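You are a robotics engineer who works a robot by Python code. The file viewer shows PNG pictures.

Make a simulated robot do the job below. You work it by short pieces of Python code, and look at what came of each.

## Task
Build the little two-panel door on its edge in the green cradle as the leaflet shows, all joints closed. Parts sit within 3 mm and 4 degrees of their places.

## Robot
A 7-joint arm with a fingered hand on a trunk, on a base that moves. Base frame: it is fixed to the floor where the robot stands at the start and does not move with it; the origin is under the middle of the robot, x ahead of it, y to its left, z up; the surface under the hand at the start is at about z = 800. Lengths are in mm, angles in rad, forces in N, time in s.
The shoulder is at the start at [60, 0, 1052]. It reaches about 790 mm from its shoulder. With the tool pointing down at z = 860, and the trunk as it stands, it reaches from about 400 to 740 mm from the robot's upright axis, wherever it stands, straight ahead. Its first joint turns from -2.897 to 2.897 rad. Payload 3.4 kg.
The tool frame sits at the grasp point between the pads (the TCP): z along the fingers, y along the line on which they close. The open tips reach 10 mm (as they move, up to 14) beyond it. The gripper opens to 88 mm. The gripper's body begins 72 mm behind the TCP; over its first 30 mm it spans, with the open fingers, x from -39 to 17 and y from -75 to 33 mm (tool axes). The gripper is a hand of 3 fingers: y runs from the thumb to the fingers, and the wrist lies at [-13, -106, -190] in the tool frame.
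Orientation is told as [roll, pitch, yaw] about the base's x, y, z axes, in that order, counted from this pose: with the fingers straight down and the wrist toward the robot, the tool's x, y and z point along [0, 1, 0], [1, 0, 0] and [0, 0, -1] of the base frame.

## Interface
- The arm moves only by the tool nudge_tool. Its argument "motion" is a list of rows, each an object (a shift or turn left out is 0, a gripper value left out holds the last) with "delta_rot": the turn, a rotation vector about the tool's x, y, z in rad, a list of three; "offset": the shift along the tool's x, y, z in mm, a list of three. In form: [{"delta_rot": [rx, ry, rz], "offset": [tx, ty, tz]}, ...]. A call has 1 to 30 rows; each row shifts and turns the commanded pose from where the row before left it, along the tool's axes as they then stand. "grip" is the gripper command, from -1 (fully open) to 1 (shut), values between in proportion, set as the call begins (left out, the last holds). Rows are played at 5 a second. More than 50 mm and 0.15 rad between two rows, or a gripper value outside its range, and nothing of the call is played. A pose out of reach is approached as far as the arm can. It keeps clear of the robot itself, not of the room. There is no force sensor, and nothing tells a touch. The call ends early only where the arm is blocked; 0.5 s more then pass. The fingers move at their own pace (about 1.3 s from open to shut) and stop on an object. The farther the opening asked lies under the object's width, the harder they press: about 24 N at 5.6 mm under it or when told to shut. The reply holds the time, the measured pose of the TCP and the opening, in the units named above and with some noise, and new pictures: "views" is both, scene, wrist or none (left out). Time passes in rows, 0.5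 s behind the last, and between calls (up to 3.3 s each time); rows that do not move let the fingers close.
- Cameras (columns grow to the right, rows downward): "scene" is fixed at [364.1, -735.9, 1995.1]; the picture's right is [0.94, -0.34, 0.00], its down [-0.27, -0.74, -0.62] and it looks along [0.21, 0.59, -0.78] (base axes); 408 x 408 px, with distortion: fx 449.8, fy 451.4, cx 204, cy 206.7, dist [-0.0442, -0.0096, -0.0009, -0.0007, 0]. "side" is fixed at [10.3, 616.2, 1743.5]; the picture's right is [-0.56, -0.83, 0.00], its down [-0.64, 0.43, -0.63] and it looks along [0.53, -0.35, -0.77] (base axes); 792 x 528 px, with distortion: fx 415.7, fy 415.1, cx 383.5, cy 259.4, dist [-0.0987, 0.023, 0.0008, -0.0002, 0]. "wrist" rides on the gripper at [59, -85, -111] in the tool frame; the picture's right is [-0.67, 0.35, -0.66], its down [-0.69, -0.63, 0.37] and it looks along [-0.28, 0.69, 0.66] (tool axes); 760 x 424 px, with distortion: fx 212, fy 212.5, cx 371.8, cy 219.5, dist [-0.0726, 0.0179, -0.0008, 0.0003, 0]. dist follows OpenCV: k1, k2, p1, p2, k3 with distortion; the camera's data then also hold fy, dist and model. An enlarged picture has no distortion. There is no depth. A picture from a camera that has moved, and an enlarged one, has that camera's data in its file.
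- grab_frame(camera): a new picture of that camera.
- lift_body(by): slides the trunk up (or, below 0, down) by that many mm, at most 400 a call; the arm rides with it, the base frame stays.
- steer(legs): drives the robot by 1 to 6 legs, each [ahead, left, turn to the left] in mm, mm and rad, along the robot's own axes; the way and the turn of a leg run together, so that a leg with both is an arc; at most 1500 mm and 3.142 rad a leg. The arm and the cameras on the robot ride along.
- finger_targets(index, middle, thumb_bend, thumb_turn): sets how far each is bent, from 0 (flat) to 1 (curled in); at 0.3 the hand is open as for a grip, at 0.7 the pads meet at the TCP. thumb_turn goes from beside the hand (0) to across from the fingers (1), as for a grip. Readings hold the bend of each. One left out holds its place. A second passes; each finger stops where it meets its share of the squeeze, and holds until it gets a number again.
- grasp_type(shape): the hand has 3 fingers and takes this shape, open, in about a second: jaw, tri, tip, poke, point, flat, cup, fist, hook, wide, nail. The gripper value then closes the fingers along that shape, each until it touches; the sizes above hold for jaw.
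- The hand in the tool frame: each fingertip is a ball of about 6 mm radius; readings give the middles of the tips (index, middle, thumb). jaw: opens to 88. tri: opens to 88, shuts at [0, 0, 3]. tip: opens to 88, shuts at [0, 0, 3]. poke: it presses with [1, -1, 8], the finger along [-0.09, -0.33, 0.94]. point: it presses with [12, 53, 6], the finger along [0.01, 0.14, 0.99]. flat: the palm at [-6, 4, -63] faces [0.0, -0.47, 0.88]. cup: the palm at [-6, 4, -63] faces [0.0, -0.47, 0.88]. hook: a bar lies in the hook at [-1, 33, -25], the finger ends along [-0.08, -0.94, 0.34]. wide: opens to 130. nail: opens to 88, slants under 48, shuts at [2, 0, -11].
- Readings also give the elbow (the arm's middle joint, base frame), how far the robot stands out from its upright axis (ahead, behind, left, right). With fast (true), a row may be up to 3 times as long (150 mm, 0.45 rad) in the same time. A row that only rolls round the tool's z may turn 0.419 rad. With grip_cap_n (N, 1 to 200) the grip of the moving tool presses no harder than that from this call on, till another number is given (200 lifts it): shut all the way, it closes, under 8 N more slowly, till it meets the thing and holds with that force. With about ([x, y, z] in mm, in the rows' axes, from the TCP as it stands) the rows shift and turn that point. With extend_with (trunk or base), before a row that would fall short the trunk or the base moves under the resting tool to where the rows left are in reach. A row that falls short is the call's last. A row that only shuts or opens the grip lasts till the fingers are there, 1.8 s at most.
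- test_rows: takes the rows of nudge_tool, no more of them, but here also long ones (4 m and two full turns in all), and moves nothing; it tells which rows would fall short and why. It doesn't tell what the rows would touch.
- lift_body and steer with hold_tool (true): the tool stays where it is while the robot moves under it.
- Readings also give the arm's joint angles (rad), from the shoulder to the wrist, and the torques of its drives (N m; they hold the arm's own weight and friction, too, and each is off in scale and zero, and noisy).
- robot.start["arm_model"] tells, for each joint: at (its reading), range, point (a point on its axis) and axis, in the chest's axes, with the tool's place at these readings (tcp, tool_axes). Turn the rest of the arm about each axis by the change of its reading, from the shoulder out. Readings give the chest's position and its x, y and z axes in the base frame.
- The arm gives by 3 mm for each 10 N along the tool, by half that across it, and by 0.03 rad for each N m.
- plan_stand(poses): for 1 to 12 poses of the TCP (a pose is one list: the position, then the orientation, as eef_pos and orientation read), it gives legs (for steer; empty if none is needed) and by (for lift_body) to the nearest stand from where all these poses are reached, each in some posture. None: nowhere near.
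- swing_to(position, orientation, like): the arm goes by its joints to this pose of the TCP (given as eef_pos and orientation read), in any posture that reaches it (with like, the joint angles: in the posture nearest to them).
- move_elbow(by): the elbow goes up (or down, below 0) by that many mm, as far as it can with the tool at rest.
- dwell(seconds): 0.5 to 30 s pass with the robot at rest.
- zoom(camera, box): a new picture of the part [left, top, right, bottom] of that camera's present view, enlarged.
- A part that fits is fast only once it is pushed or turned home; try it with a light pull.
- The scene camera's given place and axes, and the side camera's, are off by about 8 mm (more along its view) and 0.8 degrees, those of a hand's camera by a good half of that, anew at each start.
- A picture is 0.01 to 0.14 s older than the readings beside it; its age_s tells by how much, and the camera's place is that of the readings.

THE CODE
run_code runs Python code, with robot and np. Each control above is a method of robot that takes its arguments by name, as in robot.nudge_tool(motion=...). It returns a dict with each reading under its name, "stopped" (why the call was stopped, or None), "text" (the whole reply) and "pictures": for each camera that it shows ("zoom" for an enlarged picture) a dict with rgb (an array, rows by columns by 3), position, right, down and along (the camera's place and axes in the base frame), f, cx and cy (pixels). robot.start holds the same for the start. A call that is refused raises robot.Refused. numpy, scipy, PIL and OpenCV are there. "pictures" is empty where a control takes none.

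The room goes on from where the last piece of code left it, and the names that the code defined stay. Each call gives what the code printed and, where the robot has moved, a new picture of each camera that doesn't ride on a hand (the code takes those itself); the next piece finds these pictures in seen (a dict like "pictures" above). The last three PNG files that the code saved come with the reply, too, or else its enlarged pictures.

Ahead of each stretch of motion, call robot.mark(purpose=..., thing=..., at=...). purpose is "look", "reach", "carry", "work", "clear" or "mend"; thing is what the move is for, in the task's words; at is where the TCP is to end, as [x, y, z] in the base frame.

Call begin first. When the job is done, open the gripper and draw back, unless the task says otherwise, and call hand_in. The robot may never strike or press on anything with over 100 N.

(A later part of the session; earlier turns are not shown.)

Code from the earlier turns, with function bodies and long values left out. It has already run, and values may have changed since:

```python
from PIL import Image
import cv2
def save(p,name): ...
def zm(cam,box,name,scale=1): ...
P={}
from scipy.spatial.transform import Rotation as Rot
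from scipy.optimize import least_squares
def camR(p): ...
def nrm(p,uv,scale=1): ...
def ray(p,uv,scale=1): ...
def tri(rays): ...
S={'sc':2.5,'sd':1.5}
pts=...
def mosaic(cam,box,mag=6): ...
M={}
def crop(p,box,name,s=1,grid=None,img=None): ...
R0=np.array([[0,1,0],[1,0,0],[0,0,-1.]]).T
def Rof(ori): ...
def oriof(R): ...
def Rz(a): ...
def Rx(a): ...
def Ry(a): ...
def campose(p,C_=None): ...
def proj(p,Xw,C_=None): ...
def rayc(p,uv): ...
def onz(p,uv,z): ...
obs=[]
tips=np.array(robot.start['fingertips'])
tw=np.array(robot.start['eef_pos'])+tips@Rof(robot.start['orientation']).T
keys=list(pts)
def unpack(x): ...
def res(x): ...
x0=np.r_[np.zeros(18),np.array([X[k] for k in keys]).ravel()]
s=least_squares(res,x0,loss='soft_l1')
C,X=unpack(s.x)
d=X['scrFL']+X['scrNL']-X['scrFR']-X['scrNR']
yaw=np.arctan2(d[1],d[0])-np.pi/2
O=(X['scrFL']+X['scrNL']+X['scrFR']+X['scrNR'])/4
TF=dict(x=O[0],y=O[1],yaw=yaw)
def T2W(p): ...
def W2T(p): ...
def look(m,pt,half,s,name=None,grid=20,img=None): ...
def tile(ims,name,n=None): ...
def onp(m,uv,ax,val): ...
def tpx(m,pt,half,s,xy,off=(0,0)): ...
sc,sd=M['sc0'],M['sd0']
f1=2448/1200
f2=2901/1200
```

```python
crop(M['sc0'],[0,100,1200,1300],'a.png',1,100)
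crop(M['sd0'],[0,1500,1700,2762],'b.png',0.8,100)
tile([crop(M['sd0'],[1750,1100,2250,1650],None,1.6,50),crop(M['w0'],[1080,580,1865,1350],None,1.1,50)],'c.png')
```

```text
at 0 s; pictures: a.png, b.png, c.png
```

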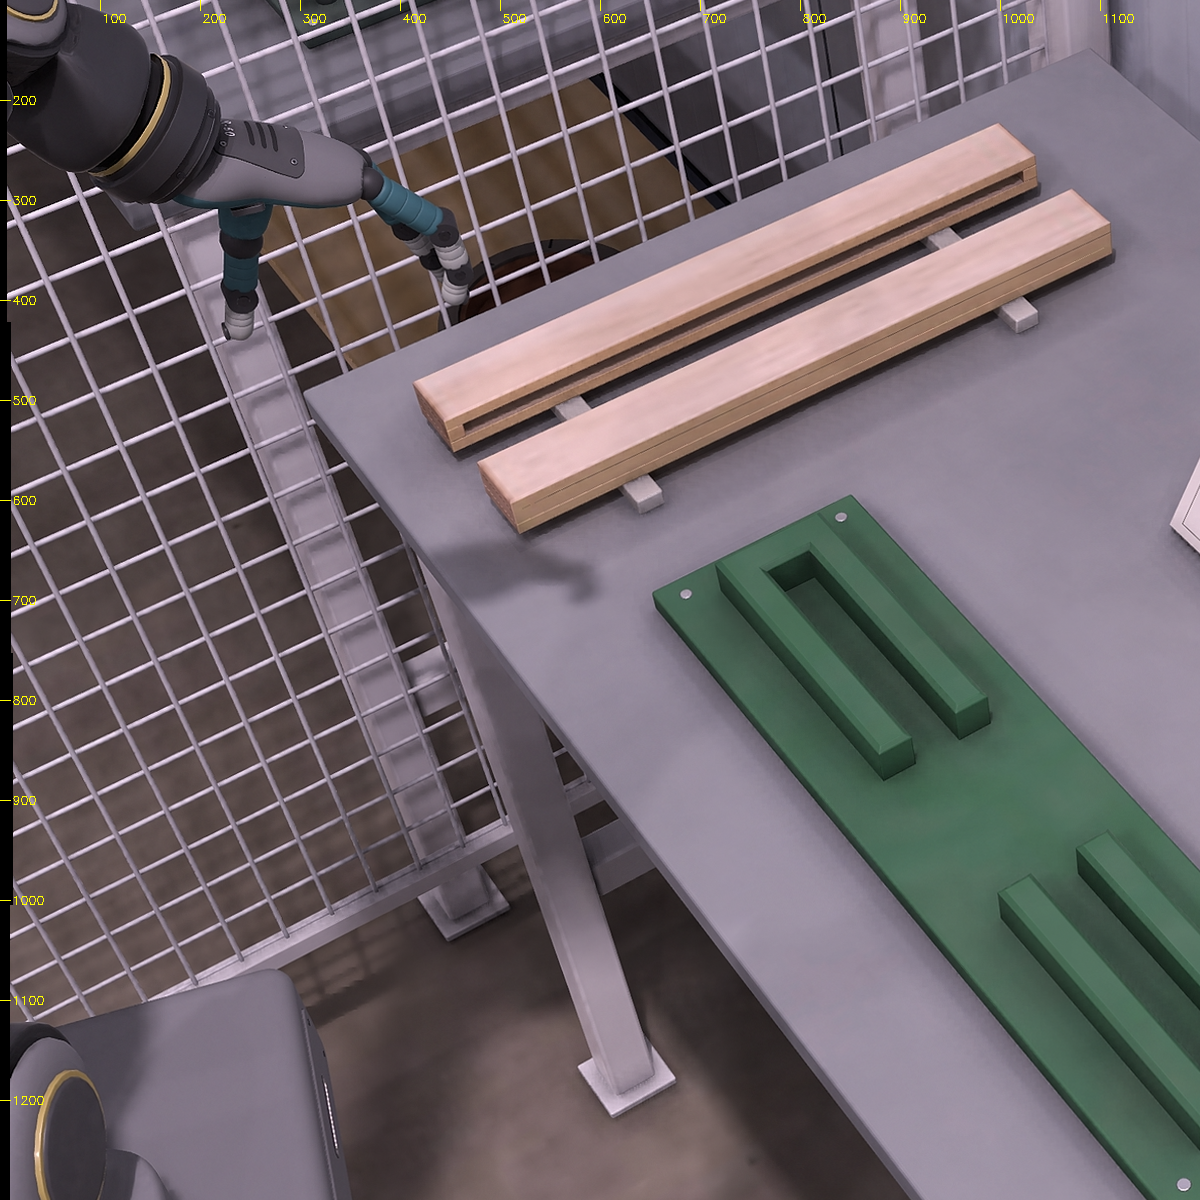

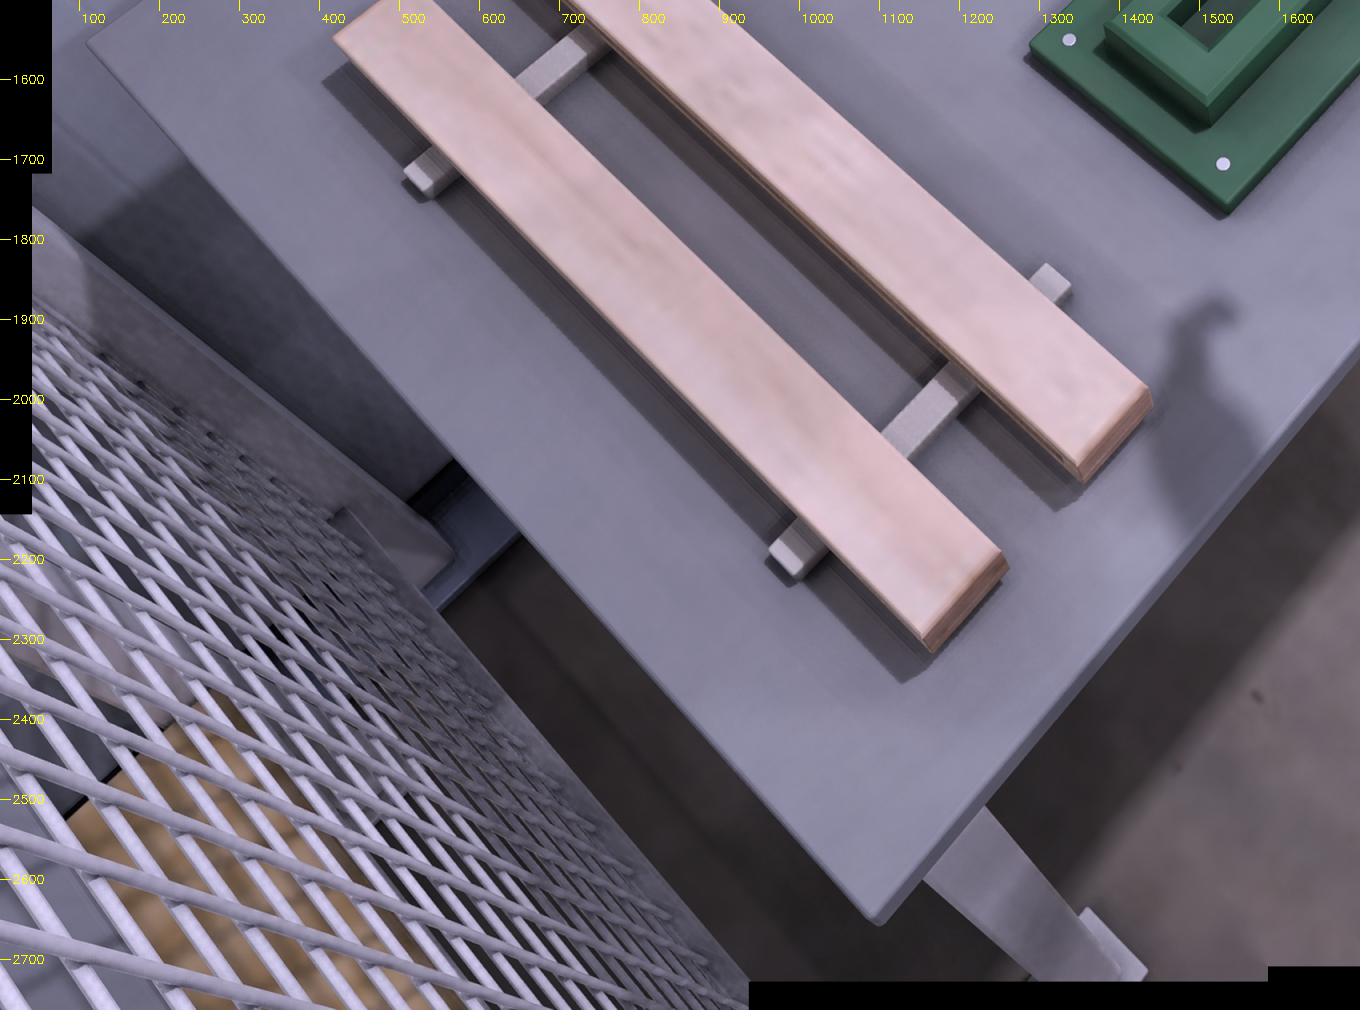

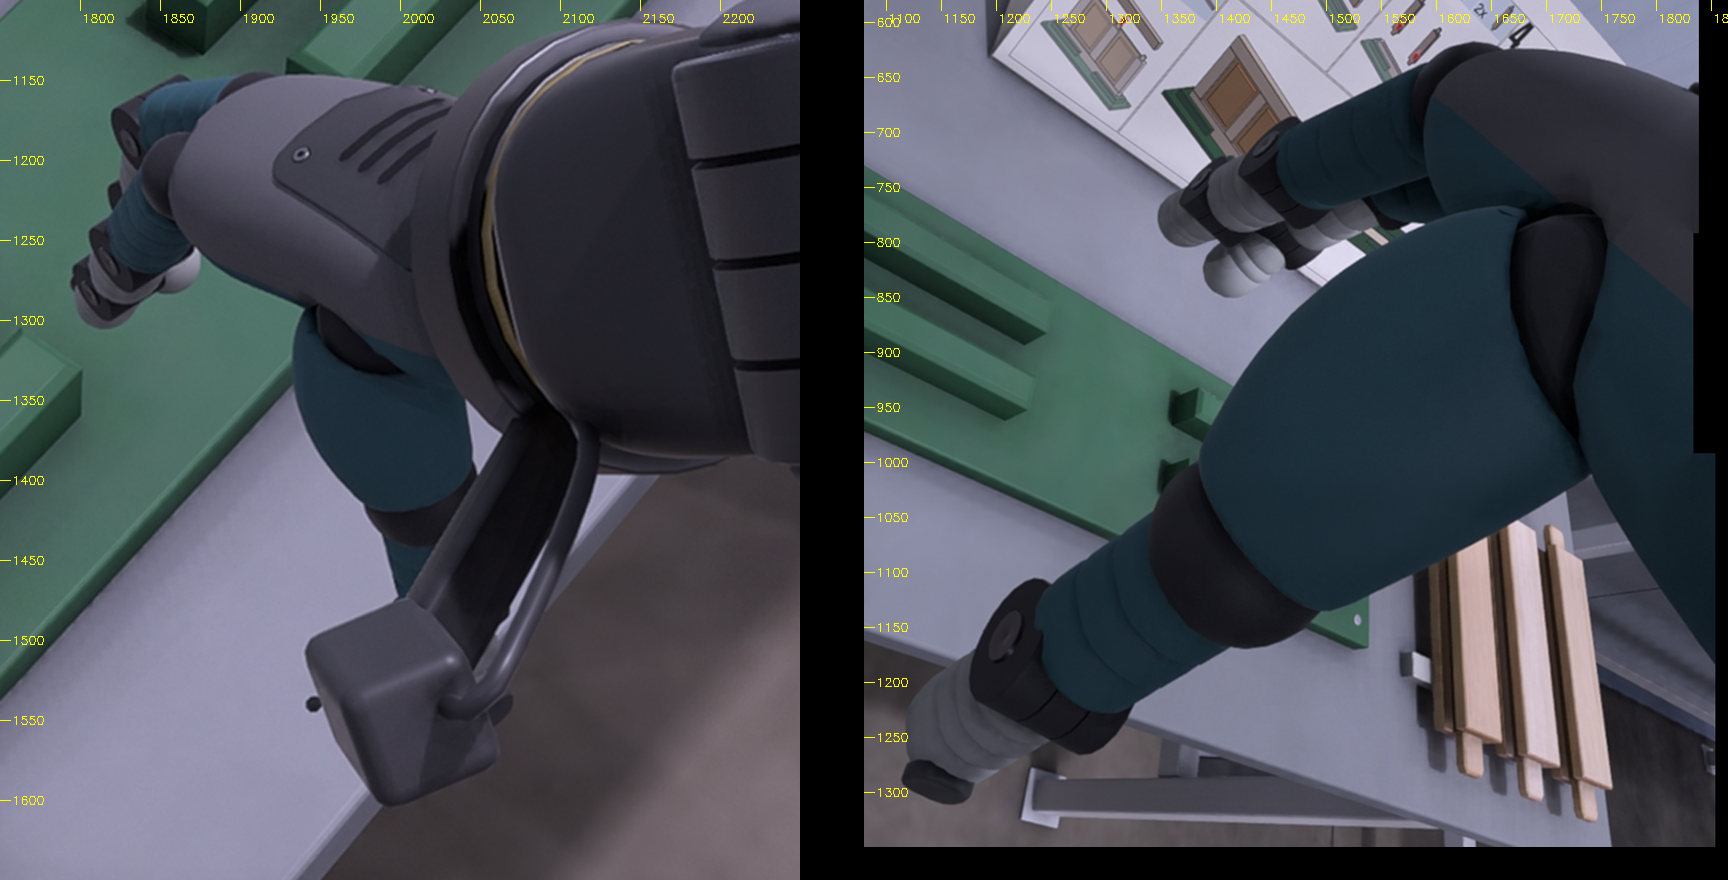

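```python
w0=M['w0']
def hx(r1,r2):
    (o1,d1),(o2,d2)=r1,r2
    t=np.linalg.solve(np.c_[d1[:2],-d2[:2]],(o2-o1)[:2]); return W2T(o1+d1*t[0]),W2T(o2+d2*t[1])
print('wire ends',hx(rayc(sc,(1043,147)),rayc(w0,(585/0.7,85/0.7))))
print('post right',hx(rayc(sc,(1108,130)),rayc(w0,(667/0.7,40/0.7))))
for z in (80,120,160): print('fence bottom rail',W2T(onz(sc,(200,1085),z)),W2T(onz(sc,(490,935),z)))
print('leg foot',W2T(onz(sc,(613,1215),0)),W2T(onz(sc,(580,1165),0)),W2T(onz(sc,(675,1178),0)))
print('batten',[W2T(onz(sd,(x/0.8,y/0.8+1500),808)) for x,y in [(1046,263),(1070,286),(769,547),(795,574),(404,172),(425,193)]])
print('platform', W2T(tri([rayc(sc,(140*f1,525*f1)),rayc(sd,(1022*f2,745*f2))])[0]),tri([rayc(sc,(140*f1,525*f1)),rayc(sd,(1022*f2,745*f2))]))
print('base front',[onz(sc,np.array(a)*f1,z) for a in [(300,797),(380,1020)] for z in (200,300)])
Rt=Rof(robot.start['orientation']); pt=np.array(robot.start['eef_pos'])
def tl(x): return (x-pt)@Rt
def s2(x,y): return (x/2,y/2)
def w2(x,y): return ((x-864)/1.1+1080,y/1.1+580)
def d2(x,y): return (x/1.6+1750,y/1.6+1100)
for n,r in {'th_tip':[rayc(sc,s2(479,852)),rayc(w0,w2(945,745))],'th_ip':[rayc(sc,s2(480,790)),rayc(w0,w2(1050,665))],'th_mcp':[rayc(sc,s2(483,680)),rayc(w0,w2(1240,555))],
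  'mid_tip':[rayc(sc,s2(910,787)),rayc(w0,w2(1230,268)),rayc(sd,d2(177,270))],'idx_tip':[rayc(w0,w2(1185,220)),rayc(sd,d2(103,302))],
  'idx_dip':[rayc(sc,s2(862,718)),rayc(w0,w2(1215,190)),rayc(sd,d2(100,285))],'idx_pip':[rayc(sc,s2(812,648)),rayc(w0,w2(1285,165)),rayc(sd,d2(128,250))],'idx_mcp':[rayc(w0,w2(1470,100)),rayc(sd,d2(180,170))],
  'mid_pip':[rayc(sc,s2(884,650)),rayc(sd,d2(150,118))],'mid_mcp':[rayc(sc,s2(735,566)),rayc(sd,d2(240,105))]}.items():
    x,e=tri(r); print(n,tl(x),e)
for n,(x,y),xx in [('mid_dip',(916,742),-12),('mid_pip',(884,650),-15),('mid_mcp',(735,566),-20)]:
    o,d=rayc(sc,s2(x,y)); o=tl(o); d=d@Rt; print(n,o+d*(xx-o[0])/d[0])
```

```text
wire ends (array([370.53, 496.48, 883.14]), array([370.53, 496.48, 840.34]))
post right (array([398.33, 456.24, 907.38]), array([398.33, 456.24, 914.26]))
fence bottom rail [-381.82  788.56   80.  ] [-103.7   788.26   80.  ]
fence bottom rail [-383.13  754.13  120.  ] [-110.82  753.83  120.  ]
fence bottom rail [-384.43  719.69  160.  ] [-117.95  719.4   160.  ]
leg foot [-145.01  508.38    0.  ] [-143.56  572.52    0.  ] [-82.81 509.88   0.  ]
batten [array([-21.95, 349.57, 808.  ]), array([-39.15, 350.29, 808.  ]), array([-21.32, 519.26, 808.  ]), array([-39.03, 519.29, 808.  ]), array([259.23, 520.04, 808.  ]), array([241.46, 519.81, 808.  ])]
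platform [-368.61   86.67  874.36] (array([169.46, 190.68, 874.36]), [0.5, 0.5])
base front [array([203.94, 179.83, 200.  ]), array([212.94, 128.73, 300.  ]), array([ 239.18, -159.12,  200.  ]), array([ 246.22, -191.3 ,  300.  ])]
th_tip [  2.84 -52.08   2.07] [0.8, 0.8]
th_ip [  3.74 -45.31 -15.24] [0.7, 0.7]
th_mcp [  5.33 -36.31 -43.93] [0.3, 0.3]
mid_tip [-6.3  48.57  4.31] [0.7, 1.5, 1.9]
idx_tip [ 9.82 46.51  0.91] [1.0, 1.0]
idx_dip [11.15 44.84 -7.7 ] [2.9, 2.6, 1.6]
idx_pip [ 11.89  37.23 -28.86] [1.3, 1.8, 1.3]
idx_mcp [ 12.57  23.68 -67.15] [0.6, 0.6]
mid_pip [ -4.08  53.56 -34.76] [0.9, 0.9]
mid_mcp [ -3.54  27.59 -66.61] [1.7, 1.7]
mid_dip [-12.    53.78 -12.34]
mid_pip [-15.    52.92 -42.34]
mid_mcp [-20.    26.75 -77.43]
at 0 s; pictures: none, as the robot has not moved
```

```python
from scipy.ndimage import map_coordinates, gaussian_filter
print('post foot',W2T(onz(sd,(455/0.8,555/0.8+1500),0)),W2T(onz(sd,(420/0.8,590/0.8+1500),0)))
E3=np.eye(3)
def boxE(lo,hi,skip=()):
    lo=np.array(lo,float);hi=np.array(hi,float);out=[]
    for a in range(3):
        b,c=[i for i in range(3) if i!=a]
        for sb in (0,1):
            for sc_ in (0,1):
                p=lo.copy(); p[b]=(lo,hi)[sb][b]; p[c]=(lo,hi)[sc_][c]; q=p.copy(); q[a]=hi[a]
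                out.append(np.array([p,q,E3[b]*(2*sb-1),E3[c]*(2*sc_-1)]))
    return out
def seg(p,q,n1,n2=None): return np.array([p,q,n1,n1 if n2 is None else n2],float)
# object frames as in the finished door: x thickness, y along the cradle, z up
def stileM(g):
    L,W,T=g['L']/2,g['W']/2,g['T']/2; gw=g['gw']/2; gl=g['gl']
    e=boxE([-T,-L,-W],[T,L,W])
    for s in (-1,1): e.append(seg([s*gw,-gl,W],[s*gw,gl,W],[0,0,1]))
    return e,[([-T,-L,-W],[T,L,W])]
def railM(g):
    L,W,T=g['Lr']/2,g['W']/2,g['T']/2; tw,tt,tl_=g['tw']/2,g['tt']/2,g['tl']
    e=boxE([-T,-W,-L],[T,W,L]); b=[([-T,-W,-L],[T,W,L])]
    for s in (-1,1):
        for a in (-1,1):
            for c in (-1,1): e.append(seg([a*tt,c*tw,s*(L+1)],[a*tt,c*tw,s*(L+tl_-4.5)],[a,0,0],[0,c,0]))
            e.append(seg([a*(tt-1),-tw+4,s*(L+tl_-0.5)],[a*(tt-1),tw-4,s*(L+tl_-0.5)],[a,0,0],[0,0,s]))
        b.append(([-tt,-tw,min(s*L,s*(L+tl_-2))],[tt,tw,max(s*L,s*(L+tl_-2))]))
    return e,b
def panelM(g):
    W,H,T=g['pw']/2,g['ph']/2,g['pt']/2; m=g['pm']; F=g['pf']/2
    e=boxE([-T,-W,-H],[T,W,H]); f=boxE([-F,-W+m,-H+m],[F,W-m,H-m])
    return e+f,[([-T,-W,-H],[T,W,H]),([-F,-W+m,-H+m],[F,W-m,H-m])]
def cradleM(g):
    a,b,z0,z1,z2=g['ca'],g['cb'],g['zt'],g['zp'],g['zw']; sw,sl,wt,gv=g['sw']/2,g['sl']/2,g['wt'],g['gv']
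    e=boxE([-a,-b,z0],[a,b,z1-0.5]); B=[([-a,-b,z0],[a,b,z1-0.5])]
    for s in (-1,1):
        for t in (-1,1):
            for z in (z1,z2):
                e.append(seg([t*sw,s*gv,z],[t*sw,s*sl,z],[-t,0,0]))
                e.append(seg([t*(sw+wt),s*gv,z],[t*(sw+wt),s*(sl+wt),z],[t,0,0]))
                e.append(seg([t*sw,s*gv,z],[t*(sw+wt),s*gv,z],[0,-s,0]))
            B.append((np.minimum([t*sw,s*gv,z1],[t*(sw+wt),s*(sl+wt),z2]),np.maximum([t*sw,s*gv,z1],[t*(sw+wt),s*(sl+wt),z2])))
        for z in (z1,z2):
            e.append(seg([-sw,s*sl,z],[sw,s*sl,z],[0,-s,0])); e.append(seg([-sw-wt,s*(sl+wt),z],[sw+wt,s*(sl+wt),z],[0,s,0]))
        B.append((np.minimum([-sw,s*sl,z1],[sw,s*(sl+wt),z2]),np.maximum([-sw,s*sl,z1],[sw,s*(sl+wt),z2])))
    return e,B
G=dict(L=444,W=45,T=26,gw=10,gl=211,Lr=191.3,tw=22,tt=9.4,tl=26.5,pw=172,ph=209,pt=8.5,pm=20,pf=22,ca=69,cb=273,zt=798.,zp=810.,zw=833.3,sw=29.7,sl=446.5,wt=21.2,gv=61)
MOD={'A':stileM,'B':stileM,'r1':railM,'r2':railM,'r3':railM,'p1':panelM,'p2':panelM,'cr':cradleM}
def Rcols(x,y): x=np.array(x,float);y=np.array(y,float); return np.c_[x,y,np.cross(x,y)]
# poses in the table frame
OBJ={'cr':(np.zeros(3),np.eye(3)),
 'A':(np.array([111,389,821.5]),Rcols([0,0,1],[1,0,0])),'B':(np.array([111,479.5,821.5]),Rcols([0,0,-1],[1,0,0])),
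 'r1':(np.array([-10.3,-374.6,821.5]),Rcols([0,0,1],[0,1,0])),'r2':(np.array([-10.3,-455.3,821.5]),Rcols([0,0,1],[0,1,0])),'r3':(np.array([-10.3,-536.3,821.5]),Rcols([0,0,1],[0,1,0])),
 'p1':(np.array([217.2,-455.2,910]),np.eye(3)),'p2':(np.array([288.1,-455.2,910]),np.eye(3))}
def edgesT(name,g=None,pose=None):
    e,b=MOD[name](g or G); e=np.array(e); p,R=pose or OBJ[name]; e=e@R.T; e[:,:2]+=p; return e
def occluded(o,pts_,names):
    occ=np.zeros(len(pts_),bool)
    for n in names:
        p,R=OBJ[n]; ol=(o-p)@R; d=(pts_-p)@R-ol; d[np.abs(d)<1e-9]=1e-9
        for lo,hi in MOD[n](G)[1]:
            t0=(np.array(lo)+0.3-ol)/d; t1=(np.array(hi)-0.3-ol)/d
            a=np.minimum(t0,t1).max(1); b=np.maximum(t0,t1).min(1); occ|=(a<b)&(a<1)&(b>0)
    return occ
def capocc(o,pts_,caps):
    occ=np.zeros(len(pts_),bool); d=pts_-o; L=np.linalg.norm(d,axis=1); d=d/L[:,None]
    for a,b,r in caps:
        n=max(2,int(np.linalg.norm(b-a)/(r*0.4))+1)
        for c in np.linspace(a,b,n):
            t=np.clip(d@(c-o),0,L); occ|=np.linalg.norm(o+d*t[:,None]-c,axis=1)<r
    return occ
def samples(m,name,step=4):
    e=edgesT(name); o=W2T(campose(m)[0]); I=[];Tt=[];Pp=[]
    for i,(p,q,n1,n2) in enumerate(e):
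        L=np.linalg.norm(q-p); n=max(2,int(L/step)); ts=(np.arange(n)+.5)/n
        v=o-(p+q)/2; v/=np.linalg.norm(v)
        if max(n1@v,n2@v)<0.06: continue
        I+=[i]*n;Tt+=list(ts);Pp+=list(p+np.outer(ts,q-p))
    I=np.array(I);Tt=np.array(Tt);Pp=np.array(Pp)
    ok=~occluded(o,Pp,list(OBJ))&~capocc(o,Pp,m.get('caps',[]))
    oo,R=campose(m); ok&=((T2W(Pp)-oo)@R[:,2])>20
    uv=proj(m,T2W(Pp)); h,w=m['rgb'].shape[:2]; ok&=(uv[:,0]>12)&(uv[:,1]>12)&(uv[:,0]<w-12)&(uv[:,1]<h-12)
    return e,I[ok],Tt[ok],Pp[ok],uv[ok]
def match(m,name,r,thr=3.0):
    if 'fl' not in m: m['fl']=gaussian_filter(m['rgb'].astype(np.float32),(0.7,0.7,0))
    e,I,Tt,Pp,uv=samples(m,name)
    if len(I)==0: return I,Tt,uv
    dd=e[I,1]-e[I,0]; dd/=np.linalg.norm(dd,axis=1)[:,None]
    t=proj(m,T2W(Pp+dd))-uv; t/=np.linalg.norm(t,axis=1)[:,None]; n=np.c_[-t[:,1],t[:,0]]
    s=np.arange(-r-1,r+1.01,0.25); al=np.arange(-3,3.1,1.5)
    q=uv[:,None,None,:]+n[:,None,None,:]*s[None,:,None,None]+t[:,None,None,:]*al[None,None,:,None]
    pr=np.stack([map_coordinates(m['fl'][...,c],[q[...,1],q[...,0]],order=1).mean(2) for c in range(3)],-1)
    g=np.linalg.norm(pr[:,4:]-pr[:,:-4],axis=2); ss=s[2:-2]
    k=(g*np.exp(-0.5*(ss/(r*1.2))**2)).argmax(1)
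    ar=np.arange(len(k))
    for _ in range(6):
        kp=np.minimum(k+1,len(ss)-1);km=np.maximum(k-1,0); k=np.where(g[ar,kp]>g[ar,k],kp,np.where(g[ar,km]>g[ar,k],km,k))
    ok=(k>0)&(k<len(ss)-1)&(g[ar,k]>thr)&(pr.max(2).min(1)>2)
    w=np.clip(g-0.7*g[ar,k][:,None],0,None)*(np.abs(ss[None]-ss[k][:,None])<=1.5); off=(w*ss).sum(1)/np.maximum(w.sum(1),1e-9)
    return I[ok],Tt[ok],(uv+n*off[:,None])[ok]
def eres(m,e,mt,C_=None):
    I,Tt,uv=mt
    if len(I)==0: return np.zeros(0)
    p=e[I,0]+(e[I,1]-e[I,0])*Tt[:,None]; d=e[I,1]-e[I,0]; d/=np.linalg.norm(d,axis=1)[:,None]
    a=proj(m,T2W(p),C_); t=proj(m,T2W(p+d),C_)-a; t/=np.linalg.norm(t,axis=1)[:,None]
    return (uv-a)[:,0]*-t[:,1]+(uv-a)[:,1]*t[:,0]
def overlay(m,names,pt,half,s,name=None):
    c=proj(m,T2W(pt))[0]; l,t=max(0,int(c[0]-half)),max(0,int(c[1]-half))
    im=crop(m,[l,t,l+2*half,t+2*half],None,s)
    for n in names:
        for u in samples(m,n,2.5)[4]: cv2.circle(im,(int(round(((u[0]-l+.5)*s-.5)*4)),int(round(((u[1]-t+.5)*s-.5)*4))),4,(0,255,255),-1,cv2.LINE_AA,2)
    if name: Image.fromarray(im).save(name)
    return im
# hand capsules (tool frame)
def handcaps(p,R,tips=None,pad=3):
    tips=np.array(tips if tips is not None else robot.start['fingertips'])
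    c=[([9,24,-67],tips[0]+[3,2,-28],10),(tips[0]+[3,2,-28],tips[0],8),([-8,27,-67],tips[1]+[0,9,-36],11),(tips[1]+[0,9,-36],tips[1],9),
       ([3,-36,-44],tips[2],11),([3,-28,-85],[3,-36,-44],18),([-6,15,-76],[-10,-35,-110],26),([-13,-55,-122],[-13,-106,-190],50),([59,-85,-111],[62,-100,-125],22)]
    return [(p+R@np.array(a,float),p+R@np.array(b,float),r+pad) for a,b,r in c]
def poseT(r): return W2T(r['eef_pos']),Rz(-TF['yaw'])@Rof(r['orientation'])
p_,R_=poseT(robot.start); caps0=handcaps(p_,R_)
w0['caps']=caps0[:7]; sc['caps']=caps0; sd['caps']=caps0+[(p_+R_@[-13,-106,-190],W2T(robot.start['elbow']),60)]
tile([overlay(sc,OBJ,[217,-455,900],330,1.2),overlay(sd,OBJ,[217,-455,900],330,1.2)],'a.png')
```

```text
post foot [497.43 667.3    0.  ] [496.07 701.11   0.  ]
at 0 s; pictures: a.png
```

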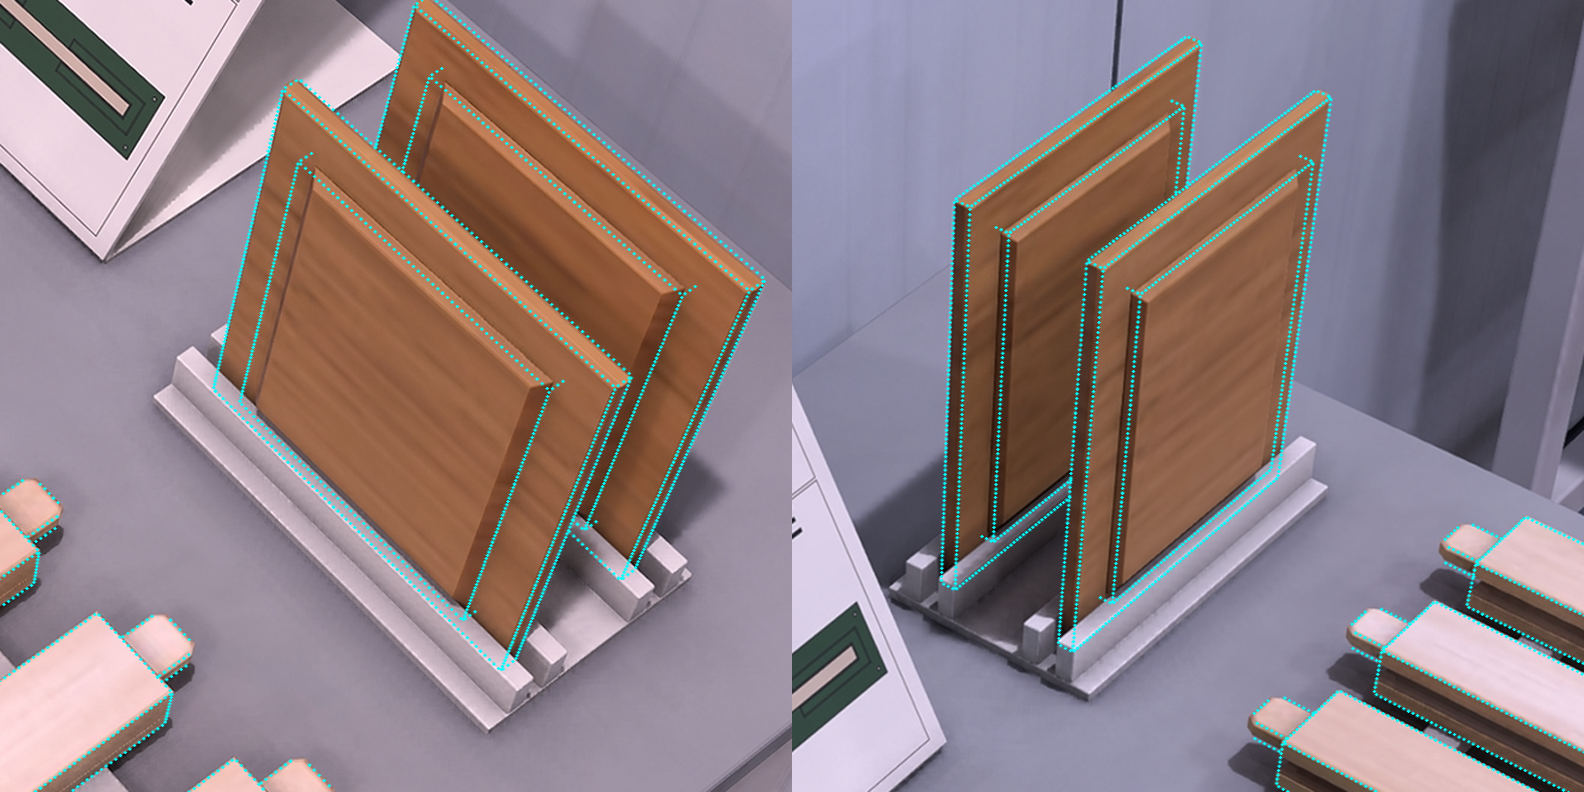

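```python
def panelM(g):
    W,H,T=g['pw']/2,g['ph']/2,g['pt']/2; m=g['pm']; F=g['pf']/2
    e=boxE([-T,-W,-H],[T,W,H])
    return e,[([-T,-W,-H],[T,W,H]),([-F,-W+m,-H+m],[F,W-m,H-m])]
G['pm']=26; G['pf']=20
MOD['p1']=MOD['p2']=panelM
MOD['rack']=lambda g:([seg([0,0,0],[0,1,0],[0,0,-1])],[([197,-556,800],[213,-356,828]),([221,-556,800],[234,-356,828]),([271,-556,800],[284,-356,828])])
OBJ['rack']=(np.zeros(3),np.eye(3))
def blob(m,uv,r=14):
    l,t=int(uv[0])-r,int(uv[1])-r; a=m['rgb'][t:t+2*r+1,l:l+2*r+1,0].astype(float)
    th=(np.median(a)+np.percentile(a,97))/2; w=np.clip((a-th)/30+.5,0,1)
    from scipy.ndimage import binary_fill_holes
    w=np.maximum(w,binary_fill_holes(w>0.9))
    yy,xx=np.mgrid[:2*r+1,:2*r+1]; return np.array([(w*xx).sum()/w.sum()+l,(w*yy).sum()/w.sum()+t])
G.update(su=54.57,sv=257.7,sz=811.)
def screws(g): return np.array([[a*g['su'],b*g['sv'],g['sz']] for a in (-1,1) for b in (-1,1)])
def scrobs(m,r=14):
    o=W2T(campose(m)[0]); s=screws(G); uv=proj(m,T2W(s)); h,w=m['rgb'].shape[:2]
    ok=~occluded(o,s,[n for n in OBJ])&~capocc(o,s,m.get('caps',[]))&(uv[:,0]>r+2)&(uv[:,1]>r+2)&(uv[:,0]<w-r-2)&(uv[:,1]<h-r-2)
    out=[(i,blob(m,uv[i],r)) for i in np.where(ok)[0]]
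    return [(i,b) for i,b in out if np.linalg.norm(b-uv[i])<r*0.6]
def jointfit(views,names,gk,dof,radii=(5,3,2),fitC=True,verbose=True):
    global C
    for r in radii:
        mts=[(m,n,match(m,n,r)) for m in views for n in m.get('use',names)]; so=[(m,scrobs(m)) for m in views]
        O0=dict(OBJ); g0=dict(G); TF0=dict(TF)
        idx=[(n,k) for n in dof for k in dof[n]]
        def unp(x):
            C_={'scene':x[:6],'side':x[6:12],'wrist':x[12:18]}; g=dict(g0); g.update(zip(gk,x[21:21+len(gk)]))
            TF.update(x=x[18],y=x[19],yaw=x[20]*1e-3)
            d={n:np.zeros(6) for n in O0}
            for (n,k),v in zip(idx,x[21+len(gk):]): d[n][k]=v
            return C_,g,{n:(O0[n][0]+d[n][:3],Rot.from_rotvec(d[n][3:]*1e-3).as_matrix()@O0[n][1]) for n in O0}
        def f(x):
            C_,g,ob=unp(x); E={n:edgesT(n,g,ob[n]) for n in names}
            rr=[eres(m,E[n],mt,C_)*m.get('w',1) for m,n,mt in mts]
            for m,l in so:
                for i,b in l: rr+=[np.tile(proj(m,T2W(screws(g)[i]),C_)[0]-b,6)*m.get('w',1)]
            rr+=[x[:6]/[8,8,8,5,5,8],x[6:12]/[8,8,8,5,5,8],x[12:18]/[5,5,5,3,3,4],(x[21:21+len(gk)]-[g0[k] for k in gk])/5]
            return np.concatenate(rr)
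        x0=np.r_[C['scene'],C['side'],C['wrist'],TF['x'],TF['y'],TF['yaw']*1e3,[G[k] for k in gk],np.zeros(len(idx))]
        s=least_squares(f,x0,loss='cauchy',f_scale=0.7,x_scale='jac',max_nfev=25,diff_step=None)
        C,g,ob=unp(s.x); G.update(g); OBJ.update(ob)
        if verbose: print(r,len(s.fun),np.median(np.abs(s.fun)))
names=['cr','A','B','r1','r2','r3','p1','p2']
w0['use']=['cr','A','B']
jointfit([sc,sd,w0],names,['L','W','T','gw','Lr','tw','tt','tl','pw','pt','ca','cb','zt','zp','zw','sw','sl','wt','gv','su','sv','sz'],{n:[0,1,2,5] for n in names[1:]})
print({k:round(v,2) for k,v in G.items()}); print(C,TF)
for n in names: print(n,OBJ[n][0],OBJ[n][1].ravel()*1000)
tile([overlay(sc,names,[0,0,820],500,0.9),overlay(sd,names,[0,0,820],500,0.9)],'a.png')
```

```text
5 7078 0.7363870379868069
3 6777 0.17963018320265373
2 7116 0.17129915293239112
{'L': np.float64(444.31), 'W': np.float64(45.25), 'T': np.float64(26.09), 'gw': np.float64(10.32), 'gl': 211, 'Lr': np.float64(191.43), 'tw': np.float64(23.04), 'tt': np.float64(6.2), 'tl': np.float64(26.73), 'pw': np.float64(171.25), 'ph': 209, 'pt': np.float64(8.98), 'pm': 26, 'pf': 20, 'ca': np.float64(70.49), 'cb': np.float64(272.7), 'zt': np.float64(797.02), 'zp': np.float64(810.99), 'zw': np.float64(834.6), 'sw': np.float64(29.65), 'sl': np.float64(446.67), 'wt': np.float64(21.45), 'gv': np.float64(60.78), 'su': np.float64(54.63), 'sv': np.float64(258.03), 'sz': np.float64(811.56)}
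{'scene': array([ 4.6 , -3.51,  5.71,  1.47,  1.29,  2.05]), 'side': array([ 0.15,  7.63,  0.85, -3.26, -1.38,  0.  ]), 'wrist': array([10.59,  5.37, -0.86, -0.39,  0.77, -1.39])} {'x': np.float64(550.412172566894), 'y': np.float64(211.99437541646768), 'yaw': np.float64(0.28965041159123706)}
cr [0. 0. 0.] [1000.    0.    0.    0. 1000.    0.    0.    0. 1000.]
A [111.28 389.44 822.04] [   0.   1000.      0.46    0.     -0.46 1000.   1000.      0.      0.  ]
B [111.19 480.31 822.06] [    0.    1000.      -0.42     0.      -0.42 -1000.   -1000.       0.       0.  ]
r1 [ -10.53 -374.23  822.67] [    0.      -0.48 -1000.       0.    1000.      -0.48  1000.       0.       0.  ]
r2 [ -10.47 -455.2   822.73] [    0.      -0.06 -1000.       0.    1000.      -0.06  1000.       0.       0.  ]
r3 [ -10.58 -536.1   822.87] [    0.       0.41 -1000.       0.    1000.       0.41  1000.       0.       0.  ]
p1 [ 217.3  -455.38  909.37] [ 999.99   -3.24    0.      3.24  999.99    0.      0.      0.   1000.  ]
p2 [ 287.97 -455.43  909.62] [1000.     -2.36    0.      2.36 1000.      0.      0.      0.   1000.  ]
at 0 s; pictures: a.png
```

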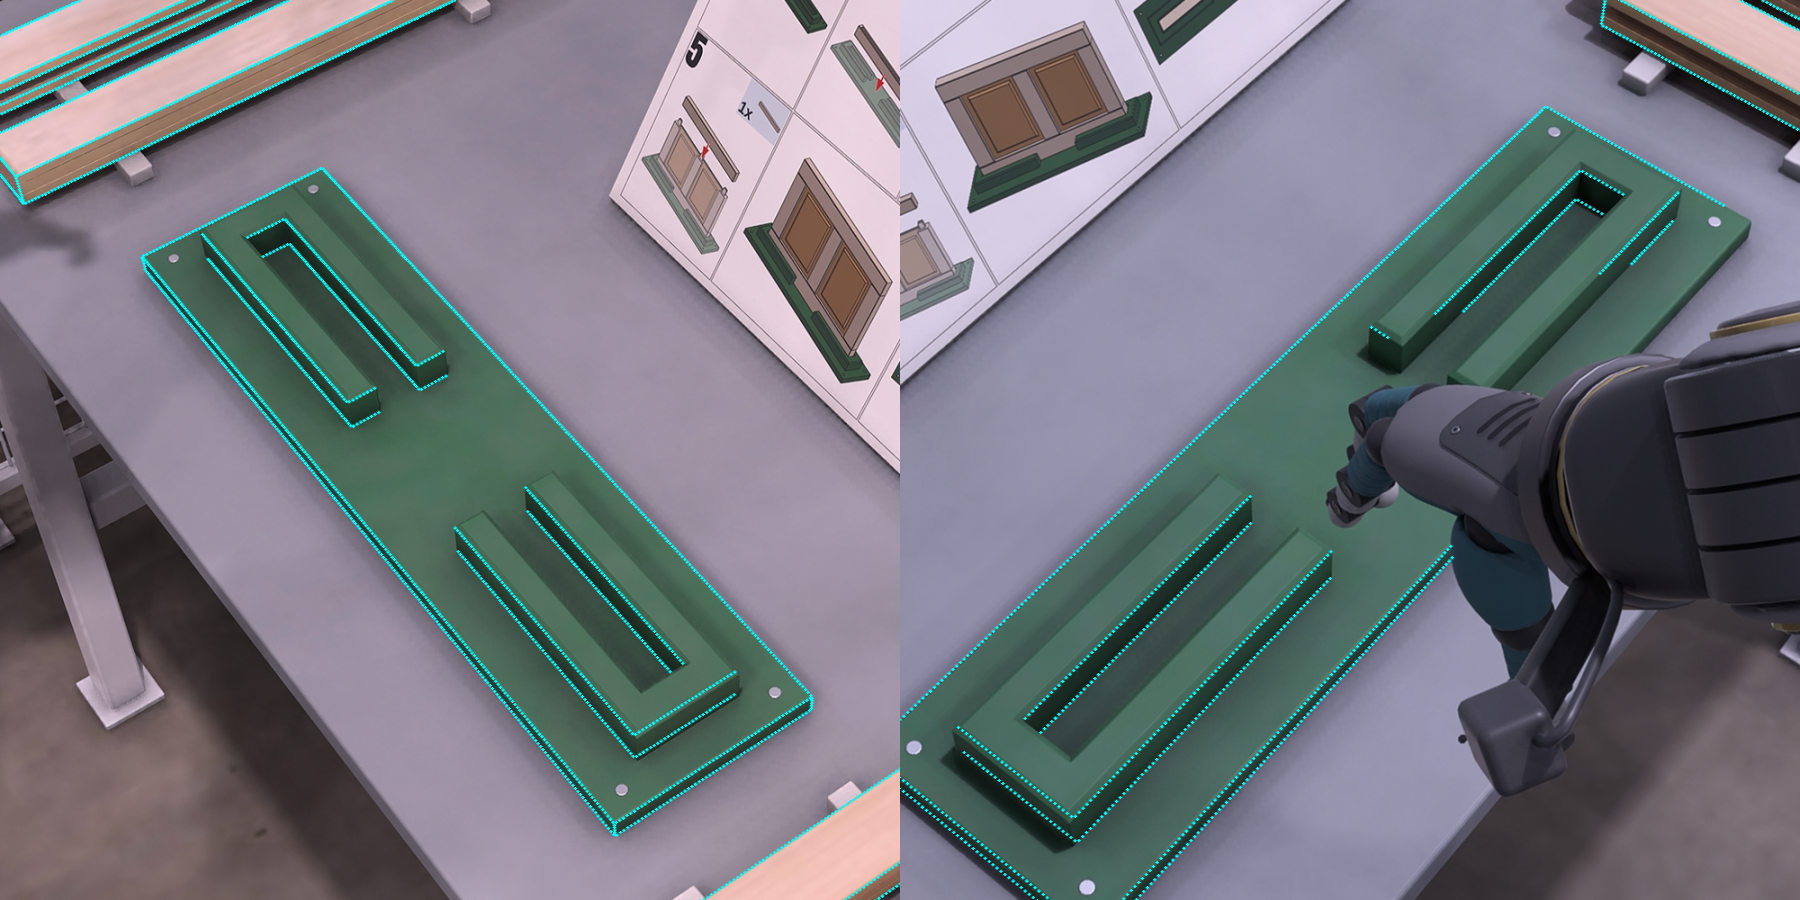

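```python
G['tt']=8.5
AM=robot.start['arm_model']; qa=np.array(AM['at']); AP=np.array(AM['point']); AX=np.array(AM['axis']); AX/=np.linalg.norm(AX,axis=1)[:,None]; RG=np.array(AM['range'])
tcp0=np.array(AM['tcp']); TA0=np.array(AM['tool_axes']).T
def fk(q):
    R=np.eye(3); t=np.zeros(3); ps=[];ax=[]
    for i in range(7):
        ps.append(R@AP[i]+t); ax.append(R@AX[i])
        Ri=Rot.from_rotvec(AX[i]*(q[i]-qa[i])).as_matrix(); t=t+R@(AP[i]-Ri@AP[i]); R=R@Ri
    return R@tcp0+t,R@TA0,np.array(ps),np.array(ax)
def ikstep(q,p,R,it=30,qn=None):
    q=q.copy()
    for _ in range(it):
        x,Rr,ps,ax=fk(q); e=np.r_[(p-x)/300,Rot.from_matrix(R@Rr.T).as_rotvec()]
        J=np.r_[np.cross(ax,x-ps).T/300,ax.T]
        Ji=J.T@np.linalg.inv(J@J.T+1e-4*np.eye(6)); dq=Ji@e
        mid=RG.mean(1); h=(RG[:,1]-RG[:,0])/2; z=-0.15*((q-mid)/h)**5
        dq+=(np.eye(7)-Ji@J)@z
        q=np.clip(q+dq*min(1,0.3/max(np.abs(dq).max(),1e-9)),RG[:,0],RG[:,1])
        if np.abs(e).max()<2e-4: break
    x,Rr,ps,ax=fk(q); return q,np.linalg.norm(p-x)+300*Rot.from_matrix(R@Rr.T).magnitude(),ps
def chestT(r): return W2T(r['chest position']),Rz(-TF['yaw'])@np.array(r['chest axes']).T
def stand(u,v,h=0,z=1052): return np.array([u,v,z],float),Rz(h)
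def simpath(path,ch,q,show=5):
    cp,cR=ch; worst=0
    for i,(p,R) in enumerate(path):
        q,e,ps=ikstep(np.array(q),(p-cp)@cR,cR.T@R); worst=max(worst,e)
        if show and (i%show==0 or i==len(path)-1): print(i,p.round(),'q',q,'err %.1f'%e,'elb',(cR@ps[3]+cp).round(),'wr',(cR@ps[5]+cp).round())
    return q,worst
from scipy.interpolate import CubicSpline, PchipInterpolator
def mkpath(wps,vmax=40,wmax=0.13,vend=None,acc=14):
    """smooth rows through waypoints [(p,R),...] (first = present pose); mm and rad per row"""
    ps=np.array([w[0] for w in wps],float); Rs=[Rot.from_matrix(w[1]) for w in wps]
    dr=[(Rs[i+1]*Rs[i].inv()).as_rotvec() for i in range(len(Rs)-1)]
    k=vmax/wmax; d=np.array([max(np.linalg.norm(ps[i+1]-ps[i]),k*np.linalg.norm(dr[i]),1e-3) for i in range(len(dr))]); s=np.r_[0,np.cumsum(d)]
    if len(wps)>2: fp=PchipInterpolator(s,ps)
    else: fp=lambda t: ps[0]+np.multiply.outer(np.asarray(t)/s[-1],ps[1]-ps[0])
    def fr(t):
        i=min(np.searchsorted(s,t,'right')-1,len(dr)-1); return (Rot.from_rotvec(dr[i]*(t-s[i])/d[i])*Rs[i]).as_matrix()
    tt=np.linspace(0,s[-1],400); pp=fp(tt); ii=np.minimum(np.searchsorted(s,(tt[1:]+tt[:-1])/2)-1,len(dr)-1)
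    ds=np.maximum(np.linalg.norm(np.diff(pp,axis=0),axis=1),np.array([k*np.linalg.norm(dr[i])/d[i] for i in ii])*np.diff(tt))+1e-9; L=np.r_[0,np.cumsum(ds)]
    mid=(L[1:]+L[:-1])/2; ve=vend if vend else min(4,vmax)
    v=np.minimum(vmax,np.minimum(np.sqrt(min(5,vmax)**2+2*acc*mid),np.sqrt(ve**2+2*acc*0.7*(L[-1]-mid))))
    T=np.r_[0,np.cumsum(ds/v)]; n=max(1,int(np.ceil(T[-1]))); ts=np.interp(np.arange(1,n+1)*T[-1]/n,T,tt)
    return [(np.array(fp(t)),fr(t)) for t in ts]
def rows_of(start,path):
    p,R=start; out=[]
    for q,Rq in path:
        out.append({'offset':[float(v) for v in (q-p)@R],'delta_rot':[float(v) for v in Rot.from_matrix(R.T@Rq).as_rotvec()]}); p,R=q,Rq
    return out
DOWN=R0.copy()   # table frame: y along +u, wrist toward the robot
RL=Rz(-np.pi/2)@DOWN   # thumb on the left, fingers on the right
print(RL)
RA=Rx(-np.radians(7))@RL; print(RA, RA@[-13,-106,-190])
ch1=stand(-405,340); ch0=chestT(robot.start); print(ch0)
pre=(np.array([111,389,930.]),RA)
# the same pose relative to the robot where it now stands
pre0=(ch0[0]+ch0[1]@(pre[0]-ch1[0]),ch0[1]@pre[1]); print(pre0)
path=mkpath([poseT(robot.start),pre0]); q1,e=simpath(path,ch0,robot.start['joint angles'],4)
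pa=mkpath([pre,(np.array([111,389,825.]),RA),(np.array([111,380,832.]),Rx(np.radians(65))@RL),(np.array([111,380,880.]),Rx(np.radians(20))@RL),(np.array([111,380,845.]),RL),(np.array([111,380,900.]),RL),(np.array([0,0,900.]),DOWN),(np.array([0,0,845.]),DOWN)])
q2,e=simpath(pa,ch1,q1,4)
print(robot.test_rows(motion=rows_of(poseT(robot.start),path))['text'])
```

```text
[[ 1.  0.  0.]
 [ 0. -1.  0.]
 [ 0.  0. -1.]]
[[ 1.    0.    0.  ]
 [ 0.   -0.99 -0.12]
 [-0.    0.12 -0.99]] [-13.   128.37 175.67]
(array([-588.76,  -44.9 , 1051.9 ]), array([[ 0.96,  0.29, -0.  ],
       [-0.29,  0.96,  0.  ],
       [ 0.  , -0.  ,  1.  ]]))
(array([ -80.22, -145.48,  930.21]), array([[ 0.96, -0.28, -0.03],
       [-0.29, -0.95, -0.12],
       [ 0.  ,  0.12, -0.99]]))
0 [-199.  205. 1137.] q [-1.25  0.09 -0.06  1.53 -0.62  1.33  1.33] err 0.0 elb [-496.  -17. 1308.] wr [-303.  228. 1326.]
4 [-163.   99. 1075.] q [-1.15  0.1  -0.17  1.73 -0.69  1.33  1.65] err 0.0 elb [-488.  -22. 1308.] wr [-249.  174. 1261.]
8 [-123.  -18. 1005.] q [-0.99  0.3  -0.34  1.74 -0.65  1.29  1.91] err 0.0 elb [-441.   -2. 1291.] wr [-163.   96. 1186.]
12 [ -87. -125.  942.] q [-0.79  0.66 -0.49  1.49 -0.45  1.3   2.01] err 0.0 elb [-361.   10. 1239.] wr [ -73.    2. 1118.]
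14 [ -80. -145.  930.] q [-0.75  0.75 -0.53  1.41 -0.39  1.32  2.02] err 0.0 elb [-344.    9. 1222.] wr [ -56.  -19. 1106.]
0 [111. 389. 917.] q [-0.75  0.78 -0.54  1.42 -0.37  1.3   2.02] err 0.0 elb [-184.  465. 1217.] wr [  98.  517. 1093.]
4 [111. 389. 825.] q [-0.69  0.9  -0.51  1.49 -0.21  1.04  2.01] err 0.0 elb [-162.  467. 1191.] wr [  98.  487. 1019.]
8 [111. 384. 827.] q [-0.32  0.72 -0.3   1.62  0.14  0.84  1.56] err 0.0 elb [-155.  390. 1227.] wr [  98.  375. 1044.]
12 [111. 380. 831.] q [ 0.15  0.77 -0.01  1.59  0.54  0.92  1.05] err 0.0 elb [-140.  307. 1214.] wr [  98.  266. 1016.]
16 [111. 380. 861.] q [-0.17  0.63 -0.22  1.63  0.23  0.9   1.42] err 0.0 elb [-164.  362. 1242.] wr [  98.  339. 1075.]
20 [111. 380. 864.] q [-0.59  0.73 -0.46  1.55 -0.18  1.02  1.89] err 0.0 elb [-172.  435. 1226.] wr [  98.  449. 1070.]
24 [108. 371. 900.] q [-0.76  0.69 -0.59  1.61 -0.33  1.04  1.87] err 0.0 elb [-195.  453. 1236.] wr [  81.  474. 1090.]
28 [ 71. 243. 900.] q [-0.64  0.37 -0.75  2.11 -0.65  0.41  1.46] err 0.0 elb [-236.  390. 1286.] wr [  -2.  321. 1090.]
32 [ 27.  92. 900.] q [ 1.08  0.31  0.46  2.11 -0.26  0.12  0.07] err 0.0 elb [-279.  251. 1291.] wr [ -72.  132. 1090.]
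36 [  0.   0. 900.] q [ 1.77  0.85  1.06  1.72 -0.33  0.55 -0.79] err 0.0 elb [-355.  131. 1212.] wr [-106.  -13. 1090.]
39 [  0.   0. 845.] q [ 1.71  0.95  0.96  1.73 -0.36  0.44 -0.83] err 0.0 elb [-347.  114. 1189.] wr [-106.  -13. 1035.]
every row is in reach
fingertips at the last pose, as now bent (base frame): [[520.0, 1.0, 934.0], [506.0, 0.0, 933.0], [515.0, 99.0, 923.0]]
at 0 s; pictures: scene, side
```

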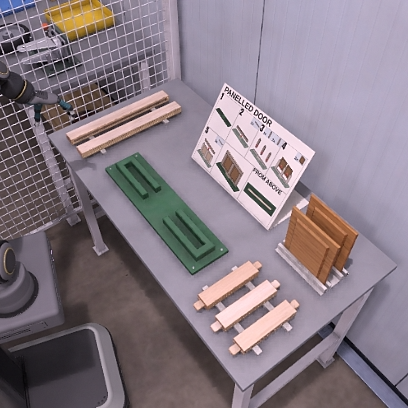

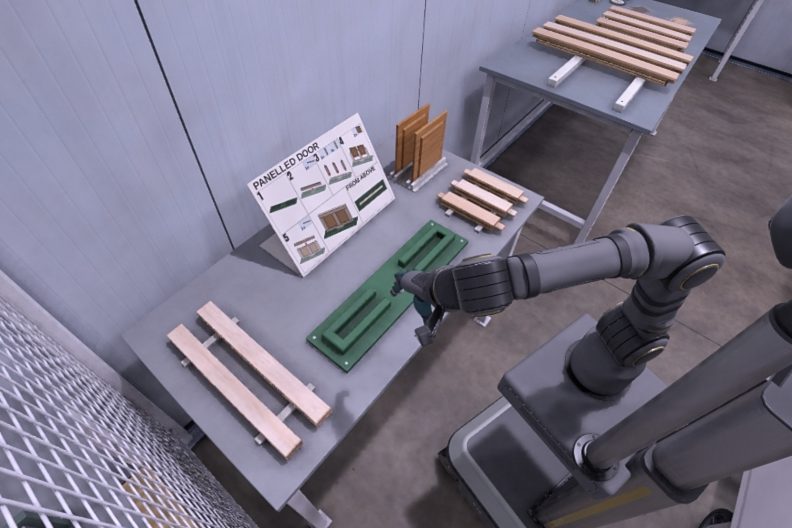

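```python
LOG=[]
def rep(r):
    global last
    last=r; LOG.append(r); p,R=poseT(r)
    print('t',r['t'],'stopped',r['stopped'],'| T pos',p,'| width',r['width'],'bend',r['bend'],'| q',np.array(r['joint angles']),'| tq',np.array(r['joint torques']))
    print('   tips',r['fingertips'],'base',W2T([r['robot x, y, heading'][0],r['robot x, y, heading'][1],0])[:2],round(r['robot x, y, heading'][2]-TF['yaw'],3),'chest z',r['chest position'][2])
    return r
last=robot.start
CMD=poseT(last)   # kept in the table frame
def mark(purpose,thing,at): robot.mark(purpose=purpose,thing=thing,at=[float(round(v,1)) for v in T2W(at)])
def play(path,start=None,**kw):
    global CMD
    rows=rows_of(start or CMD,path); assert len(rows)<=30,len(rows)
    r=rep(robot.nudge_tool(motion=rows,**kw)); CMD=path[-1]; p,R=poseT(r)
    print('   rows',len(rows),'miss',p-CMD[0],'mrad',Rot.from_matrix(R@CMD[1].T).as_rotvec()*1e3)
    if r['stopped']: print(r['text'])
    return r
def leg_to(u,v,h=0):
    x,y,th=last['robot x, y, heading']; tw_=T2W([u,v,0]); d=Rz(-th)@np.array([tw_[0]-x,tw_[1]-y,0]); a=TF['yaw']+h-th
    V=np.array([[np.sin(a)/a,-(1-np.cos(a))/a],[(1-np.cos(a))/a,np.sin(a)/a]]) if abs(a)>1e-6 else np.eye(2)
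    return [float(v) for v in np.linalg.solve(V,d[:2])]+[float(a)]
ch1=stand(-415,340)
pre=(np.array([111,395,915.]),RA)
pre0=(ch0[0]+ch0[1]@(pre[0]-ch1[0]),ch0[1]@pre[1])
mark('reach','first stile',pre[0])
r=play(mkpath([CMD,pre0]),grip=-0.5)
lg=leg_to(-415,340); print(lg)
r=rep(robot.steer(legs=[lg])); CMD=poseT(r); print(r['text'])
```

```text
t 3.8 stopped None | T pos [ -67.85 -142.55  914.9 ] | width 66.0 bend [0.4, 0.4, 0.4, 0.99] | q [-0.66  0.79 -0.41  1.34 -0.44  1.34  2.05] | tq [ -0.22 -12.65  -2.31  -4.68  -0.45   0.13   0.07]
   tips [[4.7, 39.7, 3.5], [-9.2, 39.1, 3.0], [0.4, -39.7, 2.5]] base [-587.89  -45.48] -0.288 chest z 1052.3
   rows 15 miss [ 1.06  0.05 -0.31] mrad [-0.6   4.02 -0.58]
[116.25542403824338, 407.6815152295921, 0.28765041159123705]
t 6.6 stopped None | T pos [107.08 394.35 915.8 ] | width 66.0 bend [0.4, 0.4, 0.4, 0.99] | q [-0.66  0.8  -0.41  1.34 -0.44  1.34  2.06] | tq [ -0.14 -12.34  -2.19  -5.06  -0.44   0.23   0.06]
   tips [[4.7, 39.7, 3.5], [-9.2, 39.1, 3.0], [0.4, -39.7, 2.5]] base [-416.05  333.64] 0.009 chest z 1052.0
t: 6.6
eef_pos: [540.4, 620.5, 915.8]
orientation: [-0.002, -0.126, -1.274]
width: 66.0
shape: jaw
bend: [0.4, 0.4, 0.4, 0.99]
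fingertips: [[4.7, 39.7, 3.5], [-9.2, 39.1, 3.0], [0.4, -39.7, 2.5]]
joint angles: [-0.658, 0.796, -0.414, 1.342, -0.443, 1.344, 2.056]
joint torques: [-0.14, -12.34, -2.19, -5.06, -0.44, 0.23, 0.06]
elbow: [240.9, 591.3, 1214.3]
trunk travel left (down, up): [-525.0, 65.0]
robot x, y, heading: [56.4, 412.9, 0.299]
stands out: [603.0, 245.0, 261.0, 260.0]
chest position: [53.0, 416.5, 1052.0]
chest axes: [[0.957, 0.29, 0.0], [-0.29, 0.957, -0.0011], [-0.0003, 0.001, 1.0]]
at 7 s; pictures: scene, side
```

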